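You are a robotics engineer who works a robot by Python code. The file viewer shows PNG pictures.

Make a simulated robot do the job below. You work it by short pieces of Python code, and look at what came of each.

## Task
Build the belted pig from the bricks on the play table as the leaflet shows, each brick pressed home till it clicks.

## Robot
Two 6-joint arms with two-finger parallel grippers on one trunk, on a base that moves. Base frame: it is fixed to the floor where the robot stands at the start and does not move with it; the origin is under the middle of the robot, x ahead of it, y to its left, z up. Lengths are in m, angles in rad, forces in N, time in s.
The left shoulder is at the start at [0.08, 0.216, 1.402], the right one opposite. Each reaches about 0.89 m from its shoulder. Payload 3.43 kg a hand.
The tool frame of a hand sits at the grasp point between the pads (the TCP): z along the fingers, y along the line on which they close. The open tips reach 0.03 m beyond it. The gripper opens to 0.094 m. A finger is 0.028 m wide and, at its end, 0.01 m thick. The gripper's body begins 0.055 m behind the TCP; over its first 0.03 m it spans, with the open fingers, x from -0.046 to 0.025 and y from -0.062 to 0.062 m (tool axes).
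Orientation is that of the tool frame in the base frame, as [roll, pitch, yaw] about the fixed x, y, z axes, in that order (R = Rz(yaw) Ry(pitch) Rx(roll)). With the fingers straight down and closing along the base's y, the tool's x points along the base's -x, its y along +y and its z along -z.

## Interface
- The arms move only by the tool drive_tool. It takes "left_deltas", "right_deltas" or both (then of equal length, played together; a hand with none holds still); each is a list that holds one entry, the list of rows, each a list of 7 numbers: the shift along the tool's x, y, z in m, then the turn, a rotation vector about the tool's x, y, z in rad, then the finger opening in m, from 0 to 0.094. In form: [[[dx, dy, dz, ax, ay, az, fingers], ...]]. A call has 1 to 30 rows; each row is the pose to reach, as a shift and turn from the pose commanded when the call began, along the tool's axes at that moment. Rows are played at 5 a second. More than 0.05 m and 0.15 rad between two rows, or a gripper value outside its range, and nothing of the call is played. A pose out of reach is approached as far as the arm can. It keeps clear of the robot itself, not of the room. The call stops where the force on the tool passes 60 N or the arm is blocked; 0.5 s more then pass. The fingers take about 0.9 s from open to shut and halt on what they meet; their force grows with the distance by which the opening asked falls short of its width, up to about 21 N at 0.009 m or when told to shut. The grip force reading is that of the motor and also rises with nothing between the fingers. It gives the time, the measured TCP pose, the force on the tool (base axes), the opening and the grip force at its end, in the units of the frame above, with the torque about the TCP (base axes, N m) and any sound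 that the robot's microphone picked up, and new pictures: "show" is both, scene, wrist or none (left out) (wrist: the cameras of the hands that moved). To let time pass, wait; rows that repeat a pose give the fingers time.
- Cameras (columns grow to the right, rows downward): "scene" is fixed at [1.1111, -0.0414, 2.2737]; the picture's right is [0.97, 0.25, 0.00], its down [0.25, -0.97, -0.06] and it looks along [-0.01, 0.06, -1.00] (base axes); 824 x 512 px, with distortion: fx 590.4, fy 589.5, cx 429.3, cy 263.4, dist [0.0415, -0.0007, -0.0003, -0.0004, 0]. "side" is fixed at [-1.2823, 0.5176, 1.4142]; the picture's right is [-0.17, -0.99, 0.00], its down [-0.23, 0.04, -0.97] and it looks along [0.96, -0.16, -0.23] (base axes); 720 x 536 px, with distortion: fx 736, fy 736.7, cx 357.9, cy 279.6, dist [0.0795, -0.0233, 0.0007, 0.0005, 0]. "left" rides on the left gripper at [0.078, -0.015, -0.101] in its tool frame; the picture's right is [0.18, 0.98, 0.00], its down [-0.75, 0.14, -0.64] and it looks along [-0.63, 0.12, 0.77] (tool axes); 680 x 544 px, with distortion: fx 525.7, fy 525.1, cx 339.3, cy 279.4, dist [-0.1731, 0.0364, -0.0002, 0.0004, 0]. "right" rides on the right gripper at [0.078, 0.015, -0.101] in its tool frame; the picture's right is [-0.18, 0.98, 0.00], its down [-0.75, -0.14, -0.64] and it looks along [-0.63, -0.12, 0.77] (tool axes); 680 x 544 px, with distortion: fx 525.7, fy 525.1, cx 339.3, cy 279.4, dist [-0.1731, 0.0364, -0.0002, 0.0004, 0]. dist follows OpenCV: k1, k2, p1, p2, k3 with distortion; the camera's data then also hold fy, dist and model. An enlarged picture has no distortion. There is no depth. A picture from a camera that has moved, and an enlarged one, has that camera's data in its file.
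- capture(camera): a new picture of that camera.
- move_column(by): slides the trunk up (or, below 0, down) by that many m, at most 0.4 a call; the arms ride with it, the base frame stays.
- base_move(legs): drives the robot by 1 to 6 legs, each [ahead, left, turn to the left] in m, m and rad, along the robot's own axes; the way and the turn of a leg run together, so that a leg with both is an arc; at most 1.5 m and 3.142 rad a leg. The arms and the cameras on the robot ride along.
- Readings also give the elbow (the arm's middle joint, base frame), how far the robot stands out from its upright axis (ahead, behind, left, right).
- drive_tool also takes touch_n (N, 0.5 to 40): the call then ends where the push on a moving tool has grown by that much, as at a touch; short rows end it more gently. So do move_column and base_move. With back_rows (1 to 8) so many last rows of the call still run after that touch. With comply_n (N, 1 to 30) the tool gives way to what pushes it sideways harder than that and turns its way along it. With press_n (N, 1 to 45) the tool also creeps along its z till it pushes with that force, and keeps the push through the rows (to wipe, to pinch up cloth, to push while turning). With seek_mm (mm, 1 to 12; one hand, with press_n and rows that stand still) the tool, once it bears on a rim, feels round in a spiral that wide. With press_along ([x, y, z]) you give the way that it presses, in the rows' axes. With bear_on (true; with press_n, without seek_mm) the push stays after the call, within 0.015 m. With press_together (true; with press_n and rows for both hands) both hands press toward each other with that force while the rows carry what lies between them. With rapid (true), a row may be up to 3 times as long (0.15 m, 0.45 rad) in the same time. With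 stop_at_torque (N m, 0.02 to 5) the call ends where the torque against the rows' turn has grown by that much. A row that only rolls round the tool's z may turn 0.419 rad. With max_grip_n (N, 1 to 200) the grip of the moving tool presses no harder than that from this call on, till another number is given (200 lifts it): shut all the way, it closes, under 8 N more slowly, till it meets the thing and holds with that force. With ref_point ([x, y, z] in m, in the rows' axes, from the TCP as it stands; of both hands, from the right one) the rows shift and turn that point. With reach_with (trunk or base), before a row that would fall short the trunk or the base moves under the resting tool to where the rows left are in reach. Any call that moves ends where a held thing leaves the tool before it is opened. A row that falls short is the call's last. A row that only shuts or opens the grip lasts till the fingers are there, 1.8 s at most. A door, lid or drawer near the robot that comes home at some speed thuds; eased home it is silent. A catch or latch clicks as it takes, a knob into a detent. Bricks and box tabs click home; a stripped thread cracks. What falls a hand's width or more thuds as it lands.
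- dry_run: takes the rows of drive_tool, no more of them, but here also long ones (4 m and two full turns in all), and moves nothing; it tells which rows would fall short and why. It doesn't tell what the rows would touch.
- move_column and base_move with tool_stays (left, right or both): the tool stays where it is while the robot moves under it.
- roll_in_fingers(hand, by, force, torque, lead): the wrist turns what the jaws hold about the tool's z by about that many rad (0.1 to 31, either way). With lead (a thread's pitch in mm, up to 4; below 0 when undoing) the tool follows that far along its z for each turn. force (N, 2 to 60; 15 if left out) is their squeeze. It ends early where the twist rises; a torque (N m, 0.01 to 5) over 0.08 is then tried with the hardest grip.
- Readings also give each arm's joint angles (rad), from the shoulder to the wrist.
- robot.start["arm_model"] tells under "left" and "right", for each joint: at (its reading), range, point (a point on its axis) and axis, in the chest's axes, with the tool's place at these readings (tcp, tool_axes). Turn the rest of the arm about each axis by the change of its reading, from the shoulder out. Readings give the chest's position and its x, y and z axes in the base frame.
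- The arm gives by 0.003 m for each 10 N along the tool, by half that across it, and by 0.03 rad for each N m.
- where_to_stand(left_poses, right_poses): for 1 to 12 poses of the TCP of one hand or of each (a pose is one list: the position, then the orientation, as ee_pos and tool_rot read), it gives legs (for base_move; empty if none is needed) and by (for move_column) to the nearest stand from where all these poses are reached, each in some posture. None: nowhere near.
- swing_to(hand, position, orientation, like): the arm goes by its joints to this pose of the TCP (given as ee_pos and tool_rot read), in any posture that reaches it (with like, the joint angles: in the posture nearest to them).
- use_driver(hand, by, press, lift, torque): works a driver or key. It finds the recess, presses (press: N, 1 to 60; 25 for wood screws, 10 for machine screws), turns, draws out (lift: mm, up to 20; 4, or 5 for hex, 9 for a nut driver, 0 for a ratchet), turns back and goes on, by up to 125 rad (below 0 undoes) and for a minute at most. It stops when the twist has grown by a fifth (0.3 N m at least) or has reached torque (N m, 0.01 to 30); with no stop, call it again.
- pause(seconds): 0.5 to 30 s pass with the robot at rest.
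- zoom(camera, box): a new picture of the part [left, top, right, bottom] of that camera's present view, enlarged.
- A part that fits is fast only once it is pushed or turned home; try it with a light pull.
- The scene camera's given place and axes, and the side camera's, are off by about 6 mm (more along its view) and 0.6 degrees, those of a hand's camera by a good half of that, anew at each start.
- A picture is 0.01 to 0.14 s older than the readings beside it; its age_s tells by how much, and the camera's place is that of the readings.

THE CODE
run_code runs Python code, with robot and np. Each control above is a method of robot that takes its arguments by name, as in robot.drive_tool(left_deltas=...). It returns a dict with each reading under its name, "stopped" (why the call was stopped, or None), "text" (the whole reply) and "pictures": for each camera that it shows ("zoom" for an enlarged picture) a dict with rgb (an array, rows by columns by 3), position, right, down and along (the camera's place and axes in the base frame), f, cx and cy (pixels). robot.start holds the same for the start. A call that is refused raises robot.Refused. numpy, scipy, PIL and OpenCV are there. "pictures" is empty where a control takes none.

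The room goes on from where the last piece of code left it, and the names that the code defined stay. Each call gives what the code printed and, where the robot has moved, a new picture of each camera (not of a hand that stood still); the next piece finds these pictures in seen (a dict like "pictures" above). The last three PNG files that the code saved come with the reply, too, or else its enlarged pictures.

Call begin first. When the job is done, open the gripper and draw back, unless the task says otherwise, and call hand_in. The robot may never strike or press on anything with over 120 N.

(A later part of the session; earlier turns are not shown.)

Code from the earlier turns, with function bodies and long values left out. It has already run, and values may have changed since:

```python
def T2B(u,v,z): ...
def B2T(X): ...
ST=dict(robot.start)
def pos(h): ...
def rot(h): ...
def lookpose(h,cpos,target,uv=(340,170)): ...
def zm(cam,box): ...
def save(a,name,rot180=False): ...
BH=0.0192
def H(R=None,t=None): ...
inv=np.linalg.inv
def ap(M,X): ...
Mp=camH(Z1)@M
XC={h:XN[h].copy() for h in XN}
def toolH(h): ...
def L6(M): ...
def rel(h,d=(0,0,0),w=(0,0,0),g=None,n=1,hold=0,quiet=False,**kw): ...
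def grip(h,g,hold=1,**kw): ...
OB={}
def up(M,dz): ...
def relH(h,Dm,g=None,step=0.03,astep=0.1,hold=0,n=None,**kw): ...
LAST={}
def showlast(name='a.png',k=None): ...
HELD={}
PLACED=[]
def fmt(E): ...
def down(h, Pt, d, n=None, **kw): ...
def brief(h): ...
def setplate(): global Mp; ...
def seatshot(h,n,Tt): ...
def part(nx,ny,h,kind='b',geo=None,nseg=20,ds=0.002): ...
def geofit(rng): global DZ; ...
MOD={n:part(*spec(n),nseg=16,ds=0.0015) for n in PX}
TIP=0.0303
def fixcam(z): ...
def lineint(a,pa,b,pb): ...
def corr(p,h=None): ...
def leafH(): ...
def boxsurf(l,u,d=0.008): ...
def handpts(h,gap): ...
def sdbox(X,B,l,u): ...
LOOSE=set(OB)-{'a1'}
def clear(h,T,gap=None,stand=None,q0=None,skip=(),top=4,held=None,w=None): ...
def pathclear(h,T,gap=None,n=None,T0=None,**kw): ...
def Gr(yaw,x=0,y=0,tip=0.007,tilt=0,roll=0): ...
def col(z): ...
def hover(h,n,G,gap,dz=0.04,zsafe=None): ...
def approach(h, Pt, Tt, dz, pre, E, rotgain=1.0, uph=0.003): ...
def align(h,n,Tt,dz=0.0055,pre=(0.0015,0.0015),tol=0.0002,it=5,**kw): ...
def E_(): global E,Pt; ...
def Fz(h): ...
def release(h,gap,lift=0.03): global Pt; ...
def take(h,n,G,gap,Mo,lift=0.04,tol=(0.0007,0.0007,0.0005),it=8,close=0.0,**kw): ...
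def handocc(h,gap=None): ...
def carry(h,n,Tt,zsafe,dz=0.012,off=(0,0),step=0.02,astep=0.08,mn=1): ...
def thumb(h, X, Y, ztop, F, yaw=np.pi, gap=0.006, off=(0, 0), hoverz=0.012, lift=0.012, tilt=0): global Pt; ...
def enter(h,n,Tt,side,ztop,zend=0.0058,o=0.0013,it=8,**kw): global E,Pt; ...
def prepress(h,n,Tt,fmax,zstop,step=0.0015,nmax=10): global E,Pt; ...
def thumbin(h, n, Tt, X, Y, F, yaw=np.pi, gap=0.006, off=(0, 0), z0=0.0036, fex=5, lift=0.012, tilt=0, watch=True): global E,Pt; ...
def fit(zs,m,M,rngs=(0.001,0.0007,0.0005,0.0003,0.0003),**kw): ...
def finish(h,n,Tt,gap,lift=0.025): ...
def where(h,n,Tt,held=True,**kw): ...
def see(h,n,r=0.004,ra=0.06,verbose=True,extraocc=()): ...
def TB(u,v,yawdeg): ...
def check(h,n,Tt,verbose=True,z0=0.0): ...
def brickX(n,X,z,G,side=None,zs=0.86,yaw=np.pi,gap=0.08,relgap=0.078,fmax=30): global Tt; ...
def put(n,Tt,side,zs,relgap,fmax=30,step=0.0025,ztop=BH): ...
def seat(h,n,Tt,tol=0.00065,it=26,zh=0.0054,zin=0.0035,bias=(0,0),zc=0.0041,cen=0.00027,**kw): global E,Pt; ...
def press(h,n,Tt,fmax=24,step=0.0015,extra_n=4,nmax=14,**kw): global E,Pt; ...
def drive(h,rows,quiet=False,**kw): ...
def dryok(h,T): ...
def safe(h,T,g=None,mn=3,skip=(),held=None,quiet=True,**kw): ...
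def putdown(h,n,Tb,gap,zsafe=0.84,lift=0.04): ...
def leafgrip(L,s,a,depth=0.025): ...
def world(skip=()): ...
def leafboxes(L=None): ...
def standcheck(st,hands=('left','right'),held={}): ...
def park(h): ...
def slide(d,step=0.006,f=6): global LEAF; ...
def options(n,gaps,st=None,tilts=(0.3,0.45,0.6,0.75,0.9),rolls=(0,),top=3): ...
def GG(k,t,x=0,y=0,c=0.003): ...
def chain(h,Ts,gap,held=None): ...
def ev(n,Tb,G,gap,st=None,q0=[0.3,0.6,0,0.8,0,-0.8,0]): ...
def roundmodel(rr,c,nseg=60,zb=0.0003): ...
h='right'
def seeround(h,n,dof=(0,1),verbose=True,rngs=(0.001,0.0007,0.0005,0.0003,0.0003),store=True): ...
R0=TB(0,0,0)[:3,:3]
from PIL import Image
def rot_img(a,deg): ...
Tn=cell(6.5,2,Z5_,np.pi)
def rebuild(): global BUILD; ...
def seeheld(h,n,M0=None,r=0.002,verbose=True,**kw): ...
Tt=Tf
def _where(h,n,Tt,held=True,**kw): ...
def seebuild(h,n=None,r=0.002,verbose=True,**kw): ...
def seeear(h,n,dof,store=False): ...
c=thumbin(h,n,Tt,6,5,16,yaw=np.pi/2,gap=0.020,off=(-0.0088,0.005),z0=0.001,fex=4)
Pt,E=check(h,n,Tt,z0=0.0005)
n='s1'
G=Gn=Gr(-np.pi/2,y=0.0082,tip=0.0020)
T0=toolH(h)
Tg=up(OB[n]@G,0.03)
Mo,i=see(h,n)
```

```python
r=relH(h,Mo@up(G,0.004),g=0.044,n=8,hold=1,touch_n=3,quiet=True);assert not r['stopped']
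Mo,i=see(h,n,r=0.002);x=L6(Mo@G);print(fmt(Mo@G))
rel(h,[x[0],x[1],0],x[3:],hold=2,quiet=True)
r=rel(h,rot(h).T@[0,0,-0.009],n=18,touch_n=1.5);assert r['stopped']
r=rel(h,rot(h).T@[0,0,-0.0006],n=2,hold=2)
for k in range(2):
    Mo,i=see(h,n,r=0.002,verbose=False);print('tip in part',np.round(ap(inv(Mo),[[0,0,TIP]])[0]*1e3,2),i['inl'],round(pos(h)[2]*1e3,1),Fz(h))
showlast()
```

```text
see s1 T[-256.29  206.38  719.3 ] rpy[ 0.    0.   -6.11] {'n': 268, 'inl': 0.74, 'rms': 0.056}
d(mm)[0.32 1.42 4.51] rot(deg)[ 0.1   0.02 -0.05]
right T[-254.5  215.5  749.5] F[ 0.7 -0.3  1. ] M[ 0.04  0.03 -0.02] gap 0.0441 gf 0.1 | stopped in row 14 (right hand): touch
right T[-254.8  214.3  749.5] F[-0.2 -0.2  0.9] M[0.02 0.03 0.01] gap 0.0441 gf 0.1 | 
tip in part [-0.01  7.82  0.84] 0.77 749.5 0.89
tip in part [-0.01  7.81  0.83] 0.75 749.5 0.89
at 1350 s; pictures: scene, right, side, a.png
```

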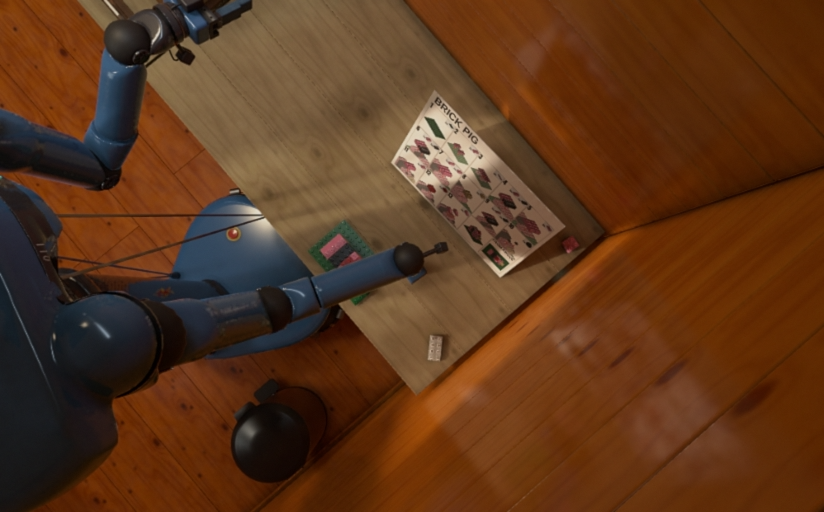

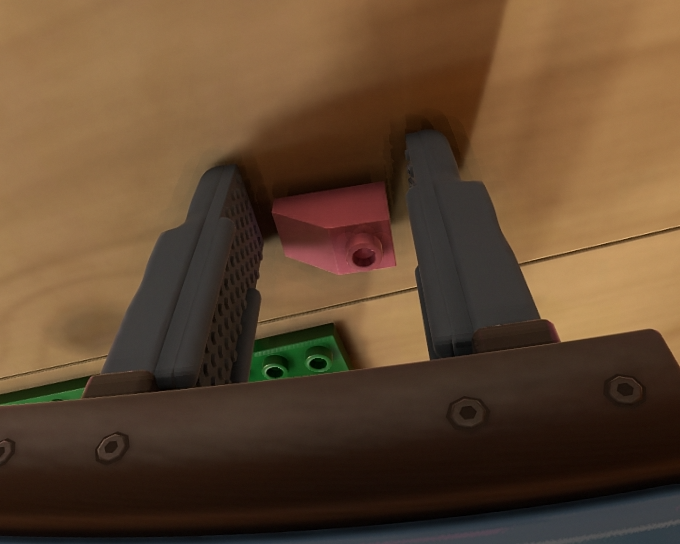

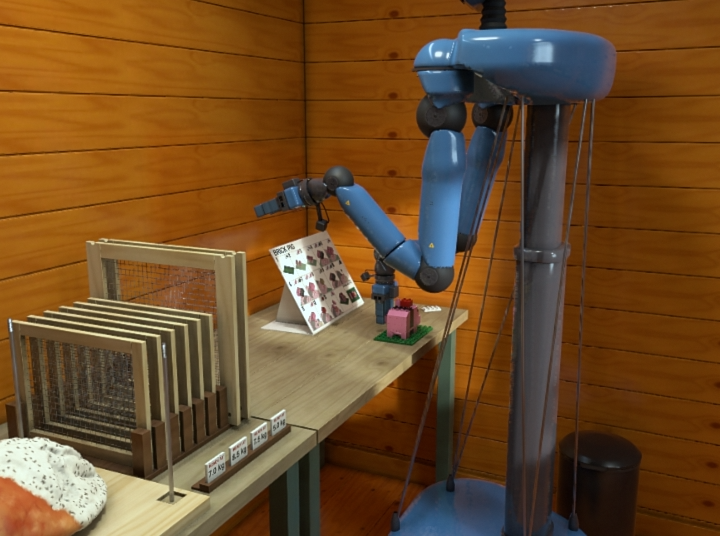

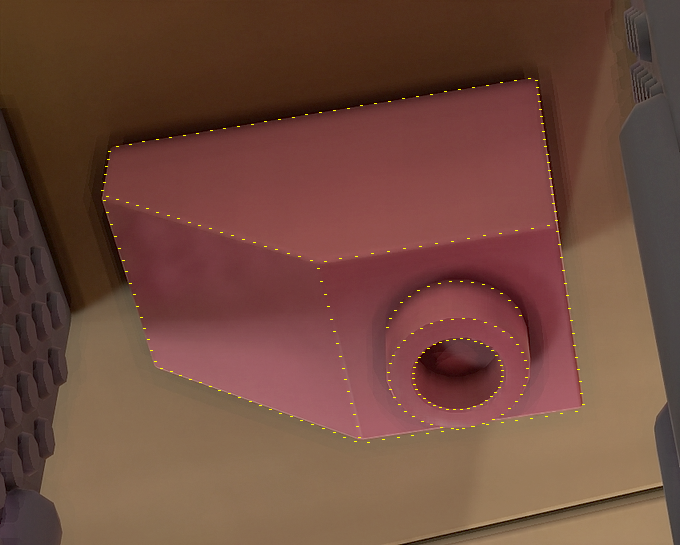

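```python
b=0.0008
Gv=Gr(-np.pi/2,y=0.0087,tip=0.0020+b)
rel(h,rot(h).T@[0,0,0.002],n=2,hold=2,quiet=True)
for k in range(8):
    Mo,i=see(h,n,r=0.002,verbose=False);x=L6(Mo@Gv);print(fmt(Mo@Gv),i['inl'],round(pos(h)[2]*1e3,1))
    if (np.abs(x[:3])<np.array([0.0006,0.0007,0.0004])).all() or k==7:break
    r=rel(h,x[:3]*0.6,hold=2,quiet=True)
grip(h,0,hold=2,max_grip_n=12);HELD[h]=Mo@H(None,[0,0.00052,b]);LOOSE.discard(n)
for d in [(0,1,5),(0,1,2,5),range(6)]: seeround(h,n,d,store=(d==(0,1,5)))
rel(h,rot(h).T@[0,0,0.015],n=4,hold=1)
for d in [(0,1,5),(0,1,2,5),range(6)]: seeround(h,n,d,store=(d==(0,1,5)))
showlast()
```

```text
d(mm)[0.43 0.58 0.25] rot(deg)[ 0.1  -0.03 -0.18] 0.76 752.2
right T[-254.6  214.5  752.1] F[-0.1  0.   0.3] M[-0.01 -0.02  0.  ] gap 0.0314 gf 10.4 | 
held s1 (0, 1, 5) tip in part [-0.26  7.75  2.24] tool z in part [0.1  0.03] {'n': 194, 'inl': 0.75, 'rms': 0.073}
held s1 (0, 1, 2, 5) tip in part [-0.07  8.45  3.29] tool z in part [0.1  0.03] {'n': 200, 'inl': 0.88, 'rms': 0.064}
held s1 range(0, 6) tip in part [0.14 8.93 4.04] tool z in part [ 0.83 -0.69] {'n': 199, 'inl': 0.9, 'rms': 0.068}
right T[-254.4  213.6  768.6] F[ 0.9  0.1 -0.4] M[-0.02  0.02 -0.03] gap 0.0314 gf 10.4 | 
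held s1 (0, 1, 5) tip in part [-0.29  7.78  2.24] tool z in part [0.1  0.03] {'n': 194, 'inl': 0.85, 'rms': 0.082}
held s1 (0, 1, 2, 5) tip in part [-0.08  8.37  3.18] tool z in part [0.1  0.03] {'n': 199, 'inl': 0.82, 'rms': 0.06}
held s1 range(0, 6) tip in part [0.15 8.9  3.99] tool z in part [ 0.9  -0.76] {'n': 199, 'inl': 0.91, 'rms': 0.066}
at 1354 s; pictures: scene, right, side, a.png
```

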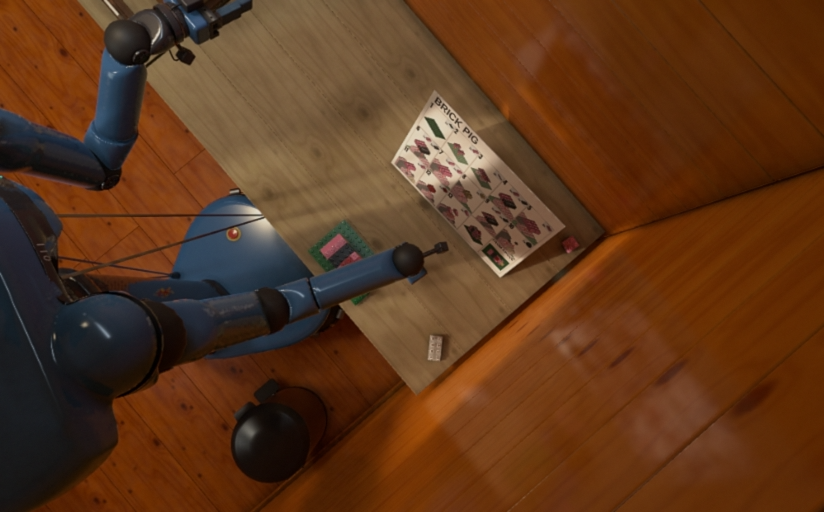

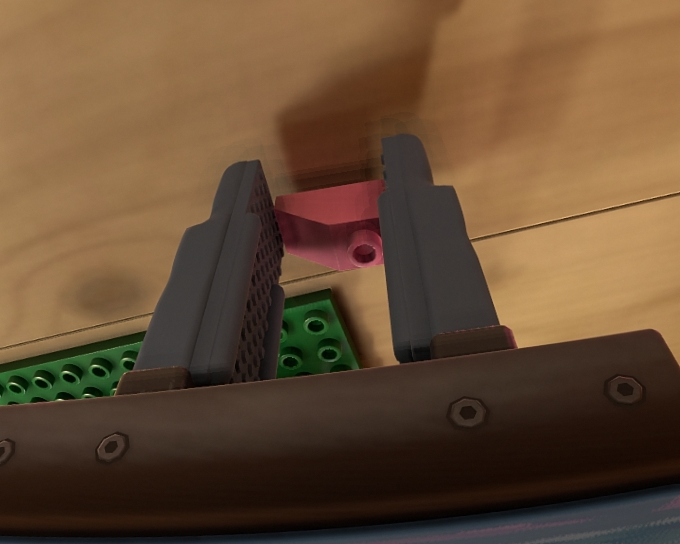

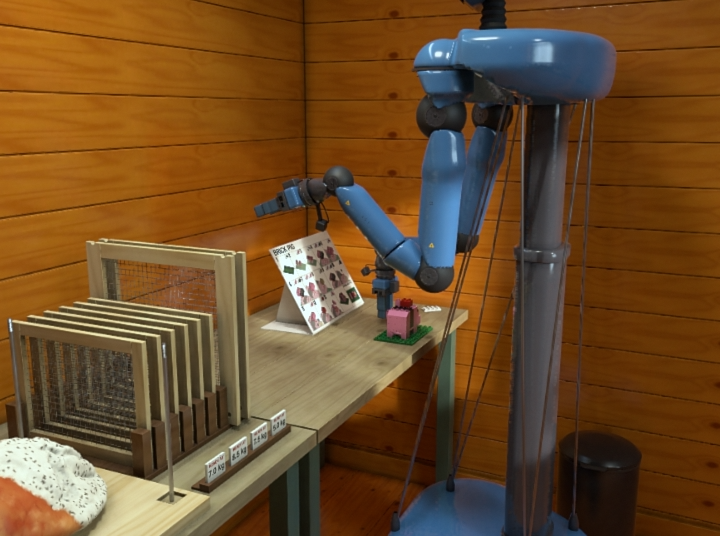

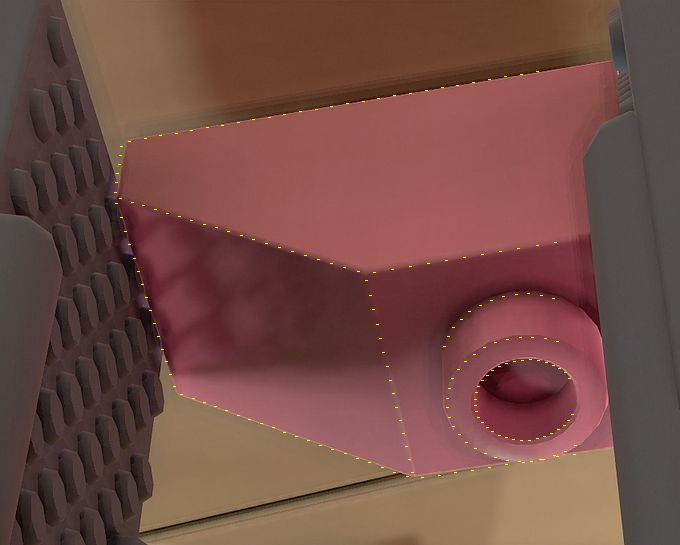

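```python
hd=(n,HELD[h]);T0=toolH(h)
safe(h,up(T0,0.86-T0[2,3]),held=hd,step=0.012,mn=2)
col(1.44)
safe(h,H(R0@Gr(0)[:3,:3],T2B(-0.26,0.17,0.912)),held=hd,step=0.012,astep=0.07)
Tt=Tn
carry(h,n,Tt,0.912,dz=BH+0.007,off=(0,-0.002),step=0.012,astep=0.07)
for d in [(0,1,2,5),(0,1,5)]: seeround(h,n,d,store=(d==(0,1,5)))
ok=enter(h,n,Tt,(0,-1),BH,zend=0.0065);print('beside',ok)
Pt,E=where(h,n,Tt)
LAST['items'].append((MOD[n],inv(XC[h])@HELD[h]));showlast()
```

```text
column 1.4393 None 
held s1 (0, 1, 2, 5) tip in part [-0.04  8.51  3.48] tool z in part [0.1  0.03] {'n': 200, 'inl': 0.83, 'rms': 0.063}
held s1 (0, 1, 5) tip in part [-0.28  7.75  2.24] tool z in part [0.1  0.03] {'n': 194, 'inl': 0.75, 'rms': 0.083}
  err d(mm)[-0.88 -1.59 25.71] rot(deg)[ 0.35  0.08 -0.25] | plate T[-363.76   99.92  720.48] rpy[-0.13  0.08  0.77] 0.81 | held None
  err d(mm)[-0.24 -0.95 22.22] rot(deg)[-0.38  0.01 -0.24] | plate T[-363.97   99.5   719.35] rpy[-0.15 -0.02  0.76] 0.79 | held None
beside True
  err d(mm)[ 0.28 -0.02  7.09] rot(deg)[-0.33  0.03 -0.25] | plate T[-363.81   99.12  720.06] rpy[-0.17 -0.    0.79] 0.79 | held None
at 1371 s; pictures: scene, right, left, side
```

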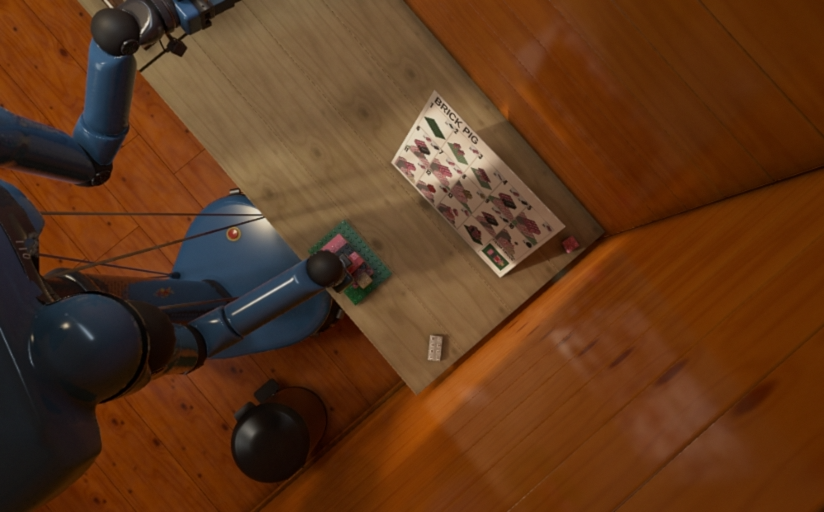

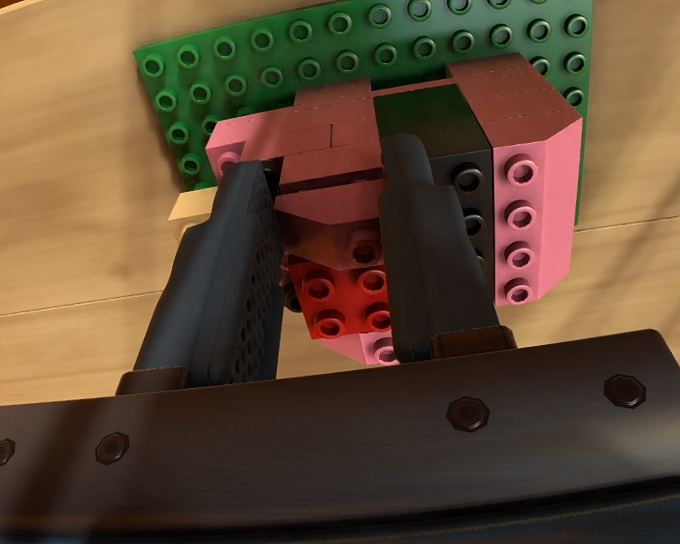

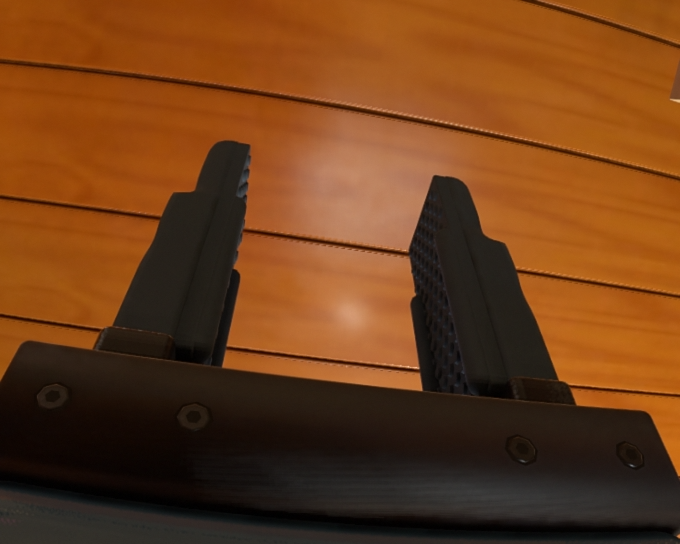

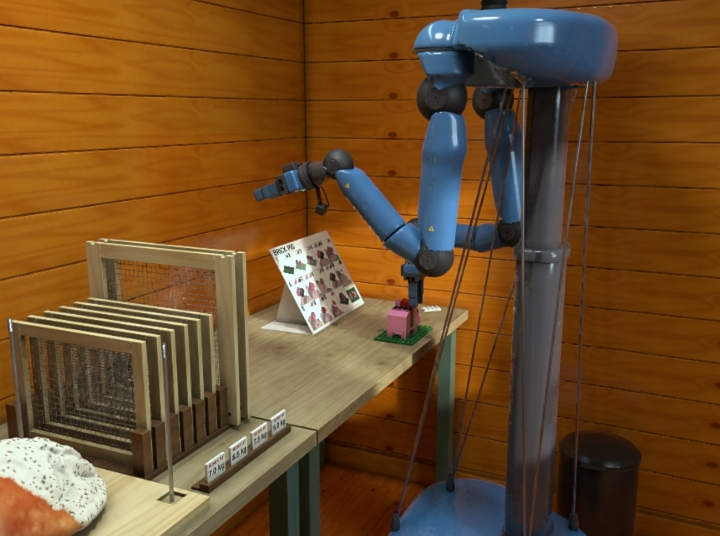

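```python
r=down(h,Pt,E[2,3]-0.002,touch_n=2);Pt,E=where(h,n,Tt)
for d in [(0,1,2,5),(0,1,5)]: seeround(h,n,d,store=False)
showlast()
```

```text
right T[-348.    68.   845.3] F[ 0.2 -0.3  0.9] M[-0.01  0.    0.  ] gap 0.0314 gf 10.8 | stopped in row 6 (right hand): touch
  err d(mm)[0.05 0.19 3.21] rot(deg)[-0.33  0.02 -0.02] | plate T[-364.41   98.58  719.76] rpy[-0.12 -0.01  0.57] 0.8 | held None
held s1 (0, 1, 2, 5) tip in part [-0.03  8.58  3.6 ] tool z in part [0.1  0.03] {'n': 201, 'inl': 0.84, 'rms': 0.066}
held s1 (0, 1, 5) tip in part [-0.31  7.76  2.24] tool z in part [0.1  0.03] {'n': 194, 'inl': 0.7, 'rms': 0.083}
at 1373 s; pictures: scene, right, side, a.png
```

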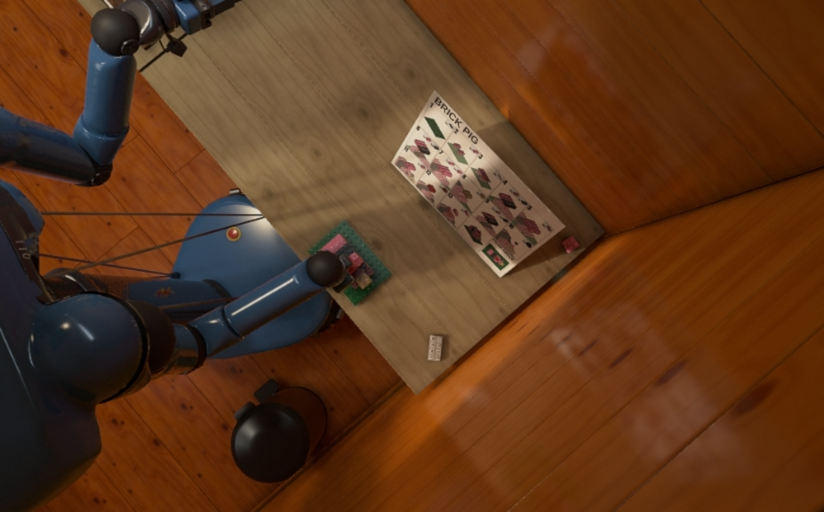

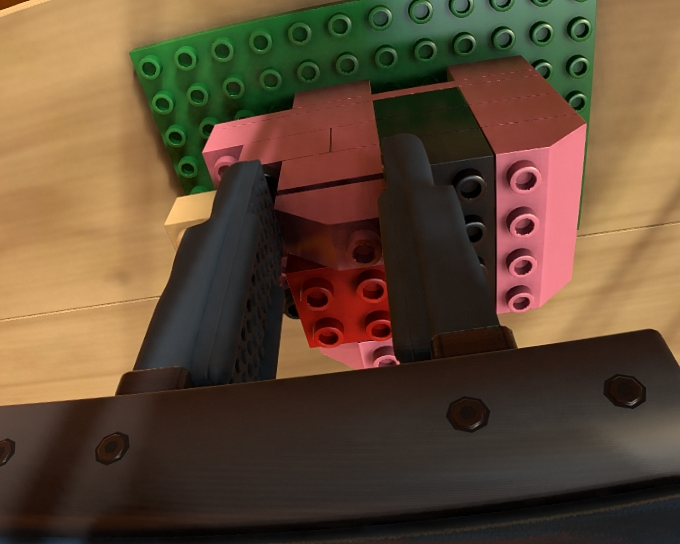

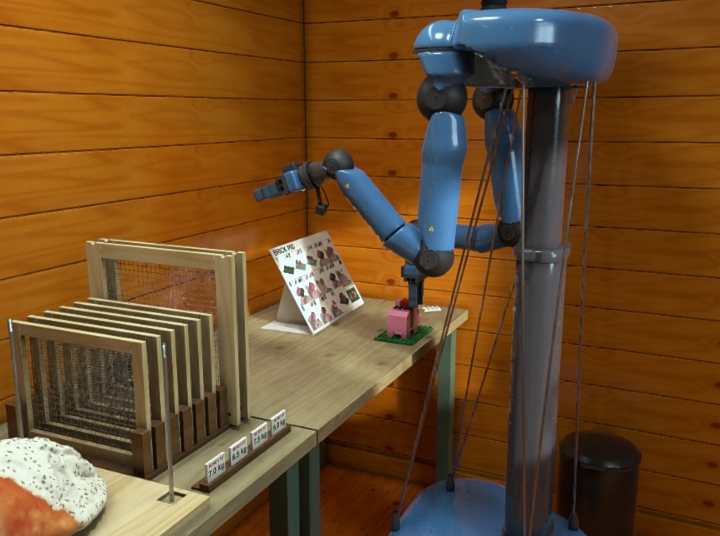

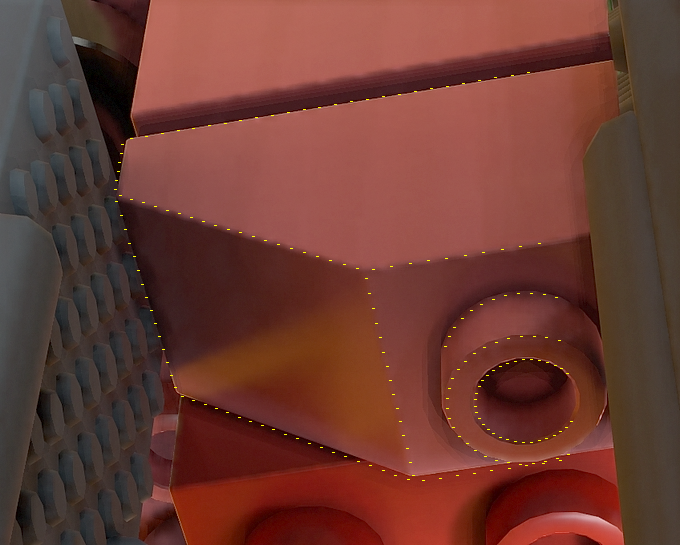

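```python
for k in range(6):
    r=down(h,Pt,0.0007,n=3);Pt,E=where(h,n,Tt)
    if Fz(h)>5.5 or E[2,3]<0.0019 or 'click' in r['text']:break
seeround(h,n,(0,1,5),store=False)
showlast()
```

```text
right T[-347.6   67.7  845.3] F[-0.3  0.4  0.7] M[ 0.05 -0.    0.04] gap 0.0314 gf 10.3 | 
  err d(mm)[0.06 0.17 3.2 ] rot(deg)[-0.27  0.06 -0.03] | plate T[-363.92   98.4   719.79] rpy[-0.11 -0.04  0.58] 0.79 | held None
right T[-347.6   67.7  845.3] F[-0.4 -0.2  0.6] M[ 0.01 -0.01  0.02] gap 0.0314 gf 10.7 | 
  err d(mm)[0.06 0.19 3.22] rot(deg)[-0.33  0.04 -0.03] | plate T[-363.93   98.3   719.75] rpy[-0.12 -0.02  0.59] 0.79 | held None
right T[-347.6   67.7  845.2] F[-0.2 -0.4  3.4] M[ 0.01 -0.03 -0.01] gap 0.0314 gf 10.4 | 
  err d(mm)[0.05 0.17 3.1 ] rot(deg)[-0.27  0.   -0.03] | plate T[-363.96   98.39  719.83] rpy[-0.11 -0.    0.59] 0.8 | held None
right T[-346.1   68.1  843.2] F[-1.  -2.1  4.2] M[-0.01  0.05 -0.02] gap 0.0314 gf 11.0 | 
  err d(mm)[0.09 0.25 2.41] rot(deg)[-0.36  0.08 -0.02] | plate T[-362.48   98.74  719.5 ] rpy[-0.14  0.04  0.53] 0.79 | held None
right T[-346.1   68.1  843.2] F[-1.  -1.3  3.9] M[-0.03  0.05  0.02] gap 0.0314 gf 10.9 | 
  err d(mm)[0.09 0.21 2.4 ] rot(deg)[-0.33  0.08 -0.02] | plate T[-362.49   98.75  719.51] rpy[-0.16  0.05  0.54] 0.79 | held None
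right T[-347.4   68.   844.6] F[ 1.2 -1.2  2.9] M[ 0.   -0.02  0.02] gap 0.0314 gf 10.3 | 
  err d(mm)[0.04 0.2  1.98] rot(deg)[-0.33 -0.04 -0.05] | plate T[-364.46   98.54  720.3 ] rpy[-0.12 -0.03  0.54] 0.79 | held None
held s1 (0, 1, 5) tip in part [-0.29  7.75  2.24] tool z in part [0.1  0.03] {'n': 194, 'inl': 0.69, 'rms': 0.083}
at 1380 s; pictures: scene, side, a.png
```

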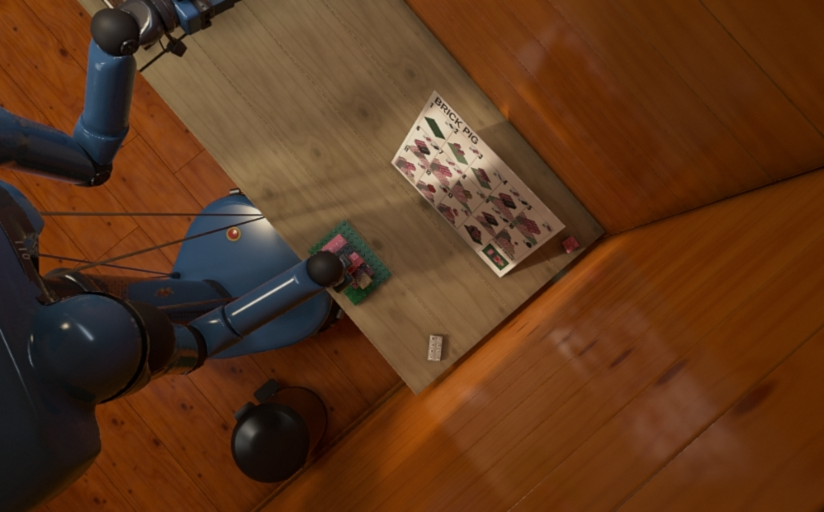

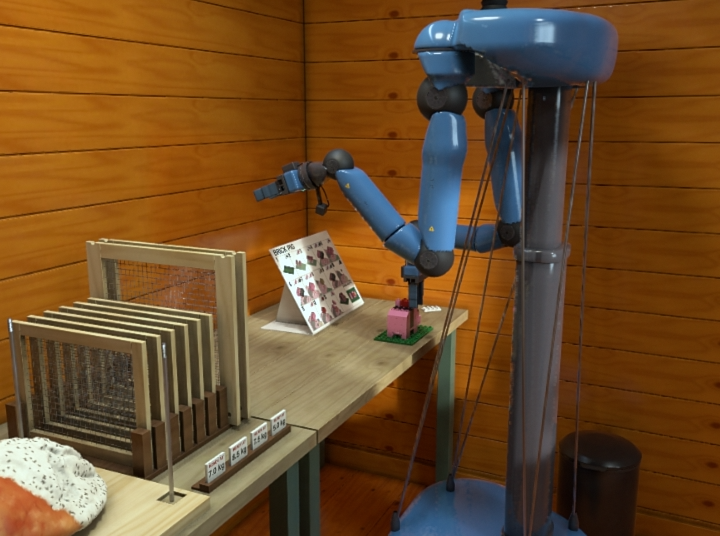

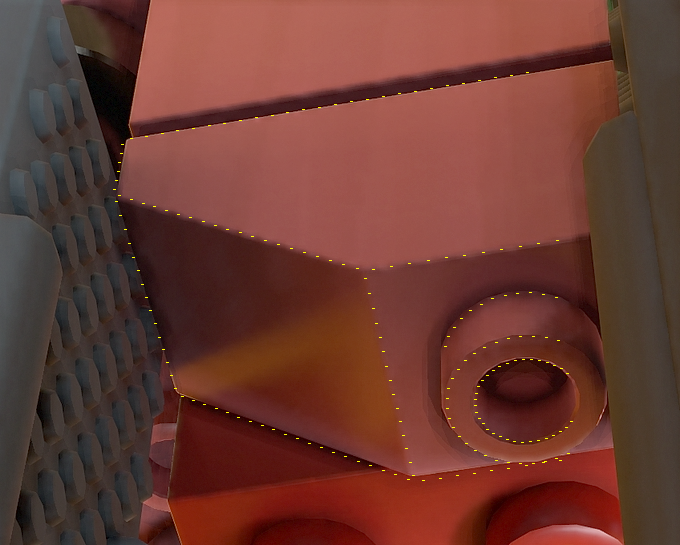

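```python
down(h,Pt,-0.0012,n=2)
rel(h,g=0.036,hold=2);down(h,Pt,-0.002,n=2,quiet=True);rel(h,g=0.041,hold=1,quiet=True)
down(h,Pt,-0.032,n=8)
Pt,E=check(h,n,Tt,z0=0.0022)
showlast()
assert np.abs(E[:2,3]).max()<0.0012 and E[2,3]<0.0042
c=thumbin(h,n,Tt,6,2,16,yaw=np.pi/2,gap=0.020,off=(-0.0088,-0.0055),z0=0.0025,fex=4);print('click',c)
rel(h,g=0.04,hold=1,quiet=True)
Pt,E=check(h,n,Tt,z0=0.0005)
showlast('b.png')
```

```text
right T[-347.4   68.   844.6] F[ 1.2 -1.4  3. ] M[-0.02 -0.05  0.  ] gap 0.0314 gf 10.8 | 
right T[-346.8   68.4  843.2] F[ 0.3 -0.3  0.7] M[0.01 0.01 0.  ] gap 0.0363 gf 0.1 | 
right T[-346.2   68.4  876.3] F[-0.   0.4  0.3] M[-0.   -0.01  0.01] gap 0.0414 gf 0.0 | 
check s1 d(mm)[-0.07  0.53  1.46] rot(deg)[-0.03  0.22 -0.19] {'n': 255, 'inl': 0.85, 'rms': 0.062} | plate T[-364.17   99.76  719.6 ] rpy[0.   0.   0.56] 0.68
right T[-367.    69.7  863.8] F[-0.3 -0.1  0.9] M[-0.02  0.03 -0.02] gap 0.0202 gf 0.0 | stopped in row 6 (right hand): touch
   F 3.7 tip over seated stud top 1.16 xy [-0.6  0.5]
   F 5.4 tip over seated stud top 0.3 xy [-1.   0.2]
right T[-366.2   71.1  861.8] F[ 1.5 -2.   9.7] M[ 0.01 -0.13 -0.05] gap 0.0204 gf 0.6 | heard: click
   F 9.7 tip over seated stud top -0.1 xy [-0.6  0.3]
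   F 13.0 tip over seated stud top -0.22 xy [-0.4  0.3]
click True
check s1 d(mm)[ 0.29  1.   -0.72] rot(deg)[ 0.93 -0.52 -0.39] {'n': 215, 'inl': 0.88, 'rms': 0.065} | plate T[-364.4    99.19  719.6 ] rpy[0.   0.   0.57] 0.82
at 1397 s; pictures: scene, right, side, a.png, b.png
```

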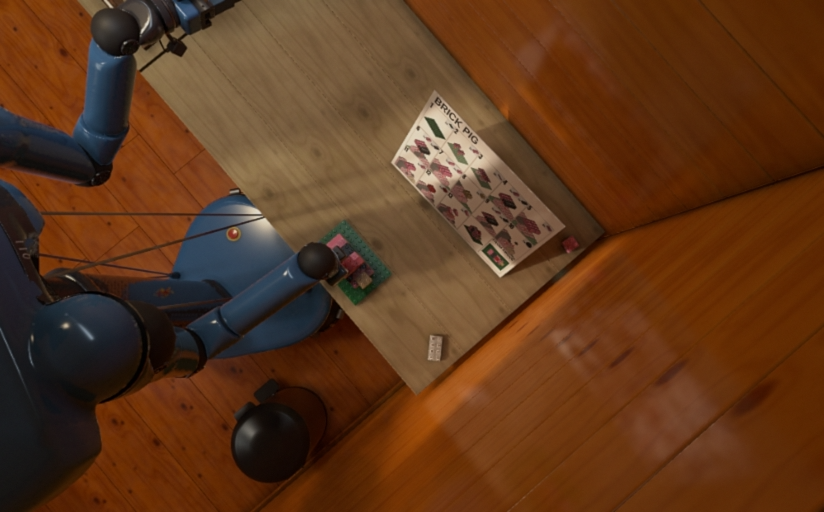

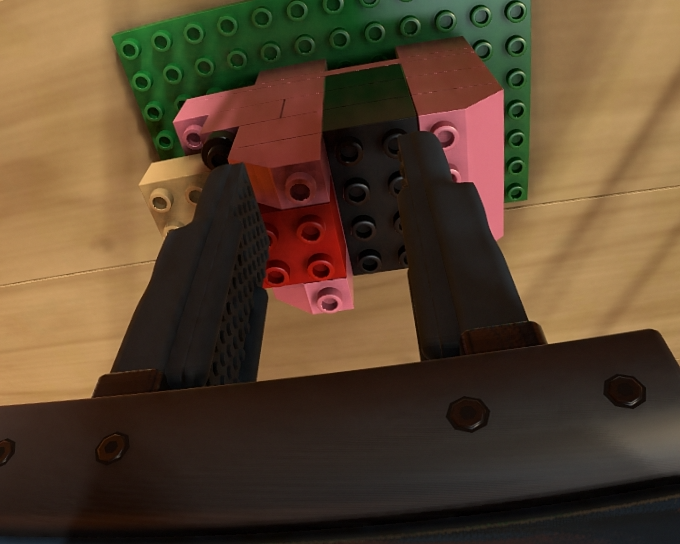

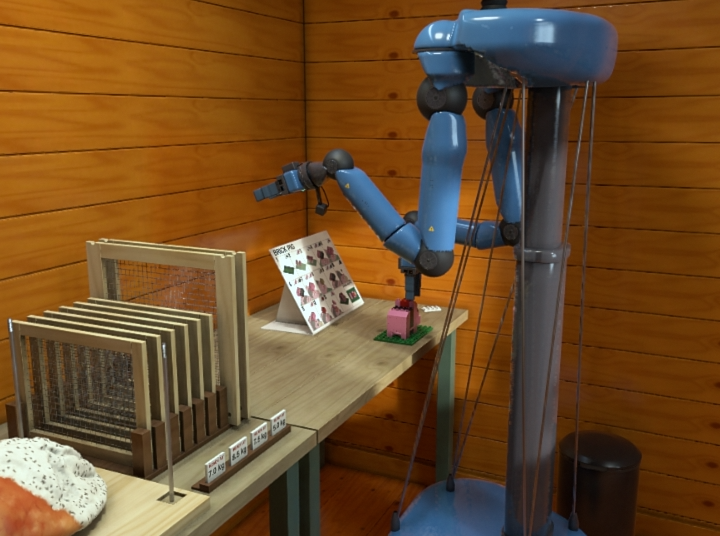

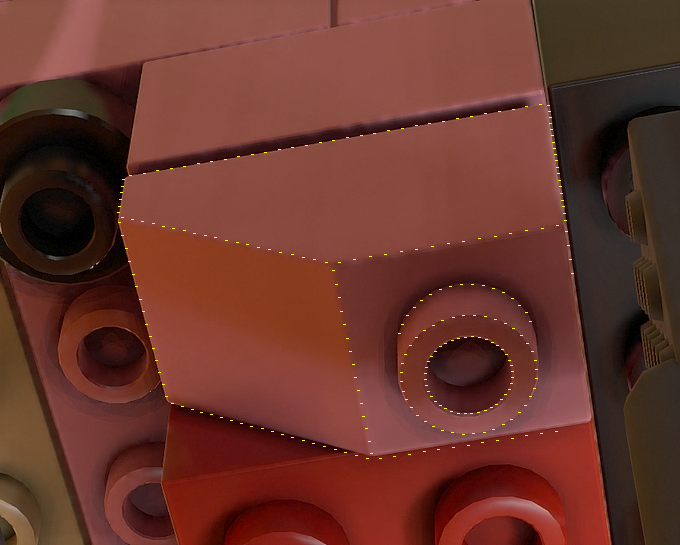

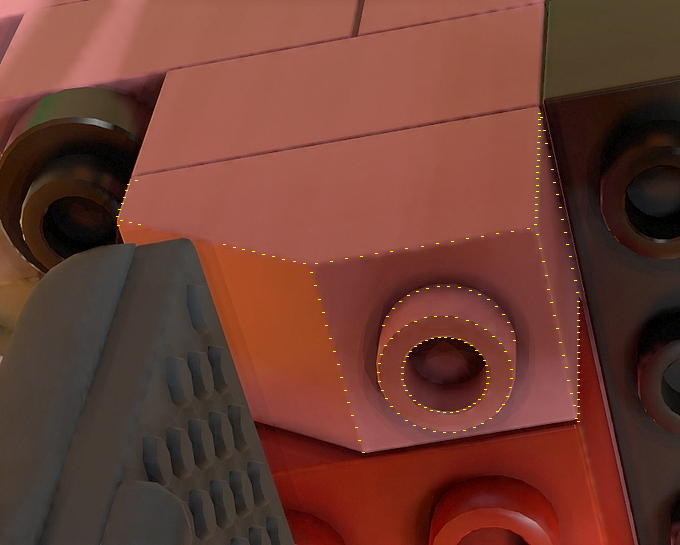

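```python
PLACED.append((n,Tt.copy()));rebuild()
T0=toolH(h);safe(h,up(T0,0.925-T0[2,3]),mn=-5)
grip(h,0.09,hold=1,quiet=True,max_grip_n=200)
pig=Mp[:3,3]+np.array([0,0,0.055])
def tryview(u,v,z,uv=(340,150)):
    p,R=lookpose(h,T2B(u,v,z),pig,uv);T=H(R,p)
    e,q,res=clear(h,T,0.09,q0=ST[h+'_joint angles'],top=2);return T,round(float(e),3),np.round(q,2).tolist(),res
for c in [(-0.364,-0.10,0.90),(-0.364,-0.08,0.95),(-0.20,-0.08,0.92),(-0.12,0.10,0.90),(-0.14,0.20,0.90),(-0.60,0.10,0.90),(-0.56,0.26,0.90),(-0.364,0.30,0.93)]:
    print(c,tryview(*c)[1:])
save(zm('side',[365,285,445,355])['rgb'],'a.png')
```

```text
(-0.364, -0.1, 0.9) (0.0, [0.31, -0.74, 0.0, 2.06, 0.22, -0.8, -0.6], [(20.3, 'finger', 'pig-s1'), (21.4, 'finger', 'pigstuds-s1')])
(-0.364, -0.08, 0.95) (0.0, [0.2, -0.64, 0.0, 2.17, 0.07, -1.19, -0.39], [(32.6, 'finger', 'pigstuds-s1'), (34.3, 'finger', 'pig-s1')])
(-0.2, -0.08, 0.92) (0.0, [1.1, -0.42, 0.0, 1.98, 0.56, -1.7, -1.99], [(67.8, 'finger', 'pig-s1'), (68.5, 'finger', 'pigstuds-s1')])
(-0.12, 0.1, 0.9) (0.0, [0.79, 0.06, 0.0, 1.48, 0.48, -1.98, -2.45], [(59.1, 'finger', 'pig-s2'), (60.6, 'finger', 'pigstuds-s2')])
(-0.14, 0.2, 0.9) (0.004, [0.6, 0.24, 0.0, 1.23, 0.36, -2.01, -2.7], [(57.2, 'finger', 'pig-s2'), (59.1, 'finger', 'pigstuds-s2')])
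(-0.6, 0.1, 0.9) (0.0, [-0.66, -0.05, 0.0, 1.61, -0.51, -1.93, 1.96], [(44.2, 'finger', 'pigstuds-s24'), (44.7, 'finger', 'pig-s24')])
(-0.56, 0.26, 0.9) (0.006, [-0.38, 0.3, 0.0, 1.14, -0.33, -2.01, 2.4], [(58.3, 'finger', 'pigstuds-s24'), (59.4, 'finger', 'pig-s24')])
(-0.364, 0.3, 0.93) (0.006, [0.06, 0.22, 0.0, 1.34, -0.02, -2.01, 2.9], [(41.4, 'finger', 'pig-s2'), (43.2, 'finger', 'pigstuds-s2')])
at 1399 s; pictures: scene, right, side, a.png
```

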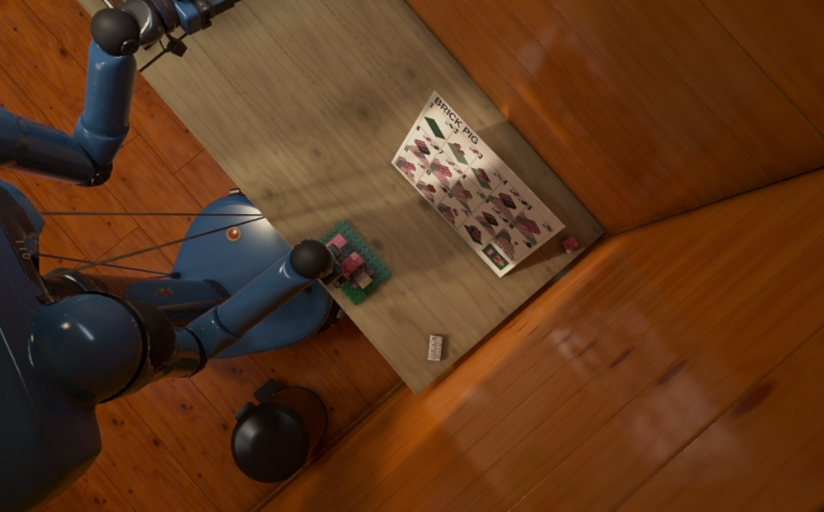

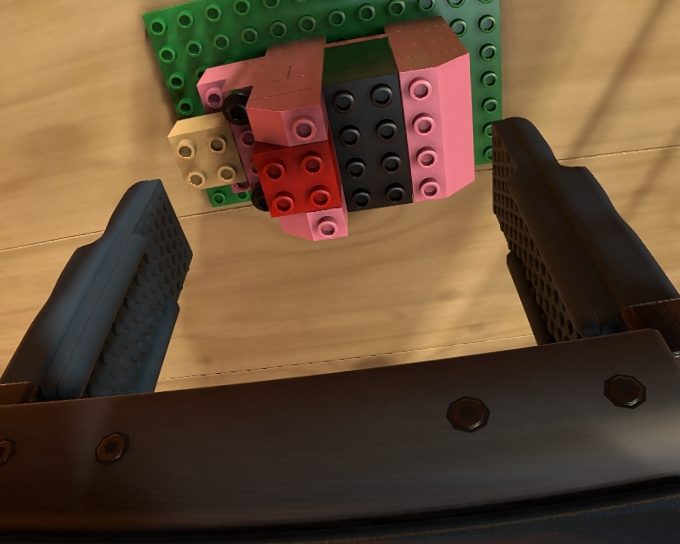

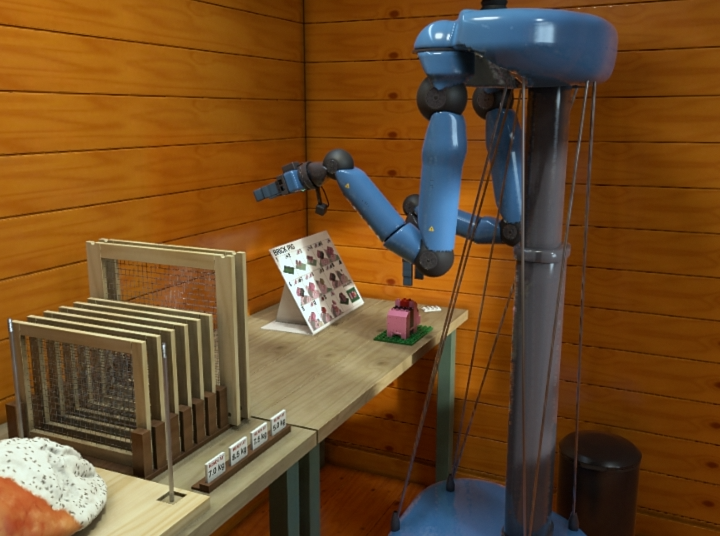

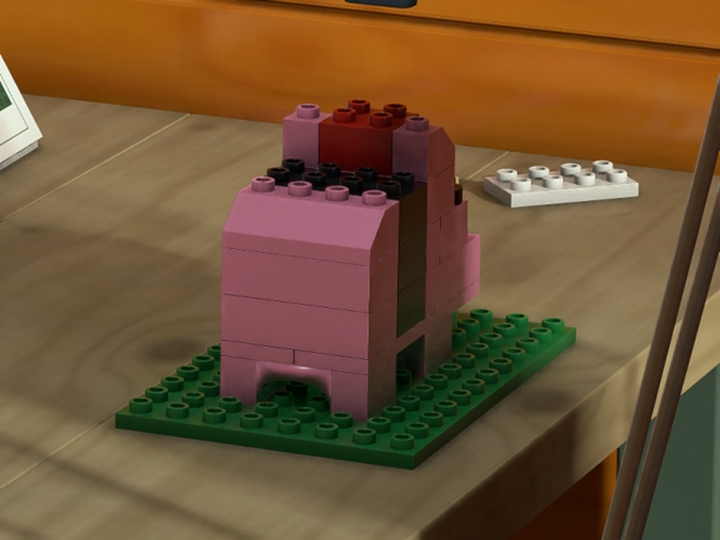

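```python
def shot(name):
    C=toolH(h)@XC[h];pc=ap(inv(C),[pig])[0];u=339.3+525.7*pc[0]/pc[2];v=279.4+525.1*pc[1]/pc[2]
    z=zm(h,[max(0,u-190),max(0,v-150),u+190,max(0,v-150)+304]);save(z['rgb'][::-1,::-1],name)
T1=tryview(-0.22,-0.06,0.93)[0];safe(h,T1,mn=25,hold=1,quiet=False);shot('a.png')
T2=tryview(-0.15,0.10,0.93)[0];safe(h,T2,mn=25,hold=1,quiet=False)
T3=tryview(-0.19,0.21,0.93);print(T3[1:]);safe(h,T3[0],mn=25,hold=1,quiet=False);shot('b.png')
save(np.array(Image.open('p14.png').convert('RGB')),'c.png')
```

```text
Traceback (most recent call last):
  File "code159", line 4, in <module>
    T1=tryview(-0.22,-0.06,0.93)[0];safe(h,T1,mn=25,hold=1,quiet=False);shot('a.png')
                                    ~~~~^^^^^^^^^^^^^^^^^^^^^^^^^^^^^^^
  File "code74", line 14, in safe
    if not ok: raise RuntimeError(t)
               ^^^^^^^^^^^^^^^^^^^^^
RuntimeError: right hand would fall short: row 3, 4, 5, 6, 7 (row 3: the arm would meet the robot's body; short by 0.004 m and 0.052 rad; no clear posture reaches the last pose from here; it does with the base 0.0 m ahead and 0.1 to the left; it does with the tool turned by [-0.454, 0.209, 0.14] rad about the base axes; with reach_with the robot looks for a place from which the rows are in reach)
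at 1399 s; pictures: scene, side
```

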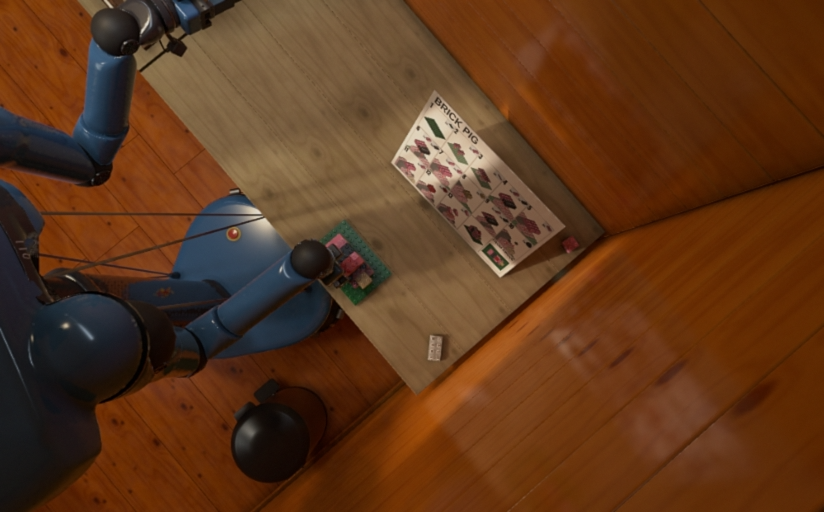

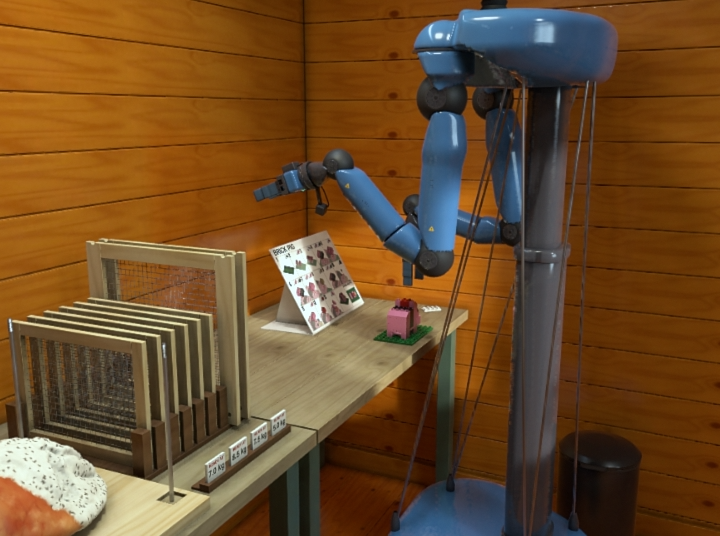

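```python
def vview(yawdeg,d,z,tilt=0):
    a=np.radians(yawdeg);c=B2T(pig)
    return H(R0@Gr(a,tilt=tilt)[:3,:3],T2B(c[0]-d*np.cos(a),c[1]-d*np.sin(a),z))
T1=vview(150,0.12,0.90);print(dryok(h,T1),pathclear(h,T1,0.09)[:2])
safe(h,T1,mn=25,hold=1,quiet=False);shot('a.png')
safe(h,vview(185,0.13,0.91),mn=25,quiet=False)
T3=vview(218,0.12,0.90);print(dryok(h,T3),pathclear(h,T3,0.09));safe(h,T3,mn=25,hold=1,quiet=False);shot('b.png')
save(np.array(Image.open('p14.png').convert('RGB')),'c.png')
```

```text
(False, "right hand would fall short: row 6, 7 (row 6: the arm would meet the robot's body; short by 0.003 m and 0.035 rad; the last pose is in reach with the trunk moved by -0.05 m; with reach_with the robot looks for a place from which the rows are in reach)") (np.float64(0.0), [(56.3, 'finger', 'pigstuds-s1'), (58.6, 'finger', 'pig-s1'), (62.7, 'finger', 'pigstuds-red')])
Traceback (most recent call last):
  File "code160", line 5, in <module>
    safe(h,T1,mn=25,hold=1,quiet=False);shot('a.png')
    ~~~~^^^^^^^^^^^^^^^^^^^^^^^^^^^^^^^
  File "code74", line 14, in safe
    if not ok: raise RuntimeError(t)
               ^^^^^^^^^^^^^^^^^^^^^
RuntimeError: right hand would fall short: row 6, 7 (row 6: the arm would meet the robot's body; short by 0.003 m and 0.035 rad; the last pose is in reach with the trunk moved by -0.05 m; with reach_with the robot looks for a place from which the rows are in reach)
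at 1399 s; pictures: scene, side
```

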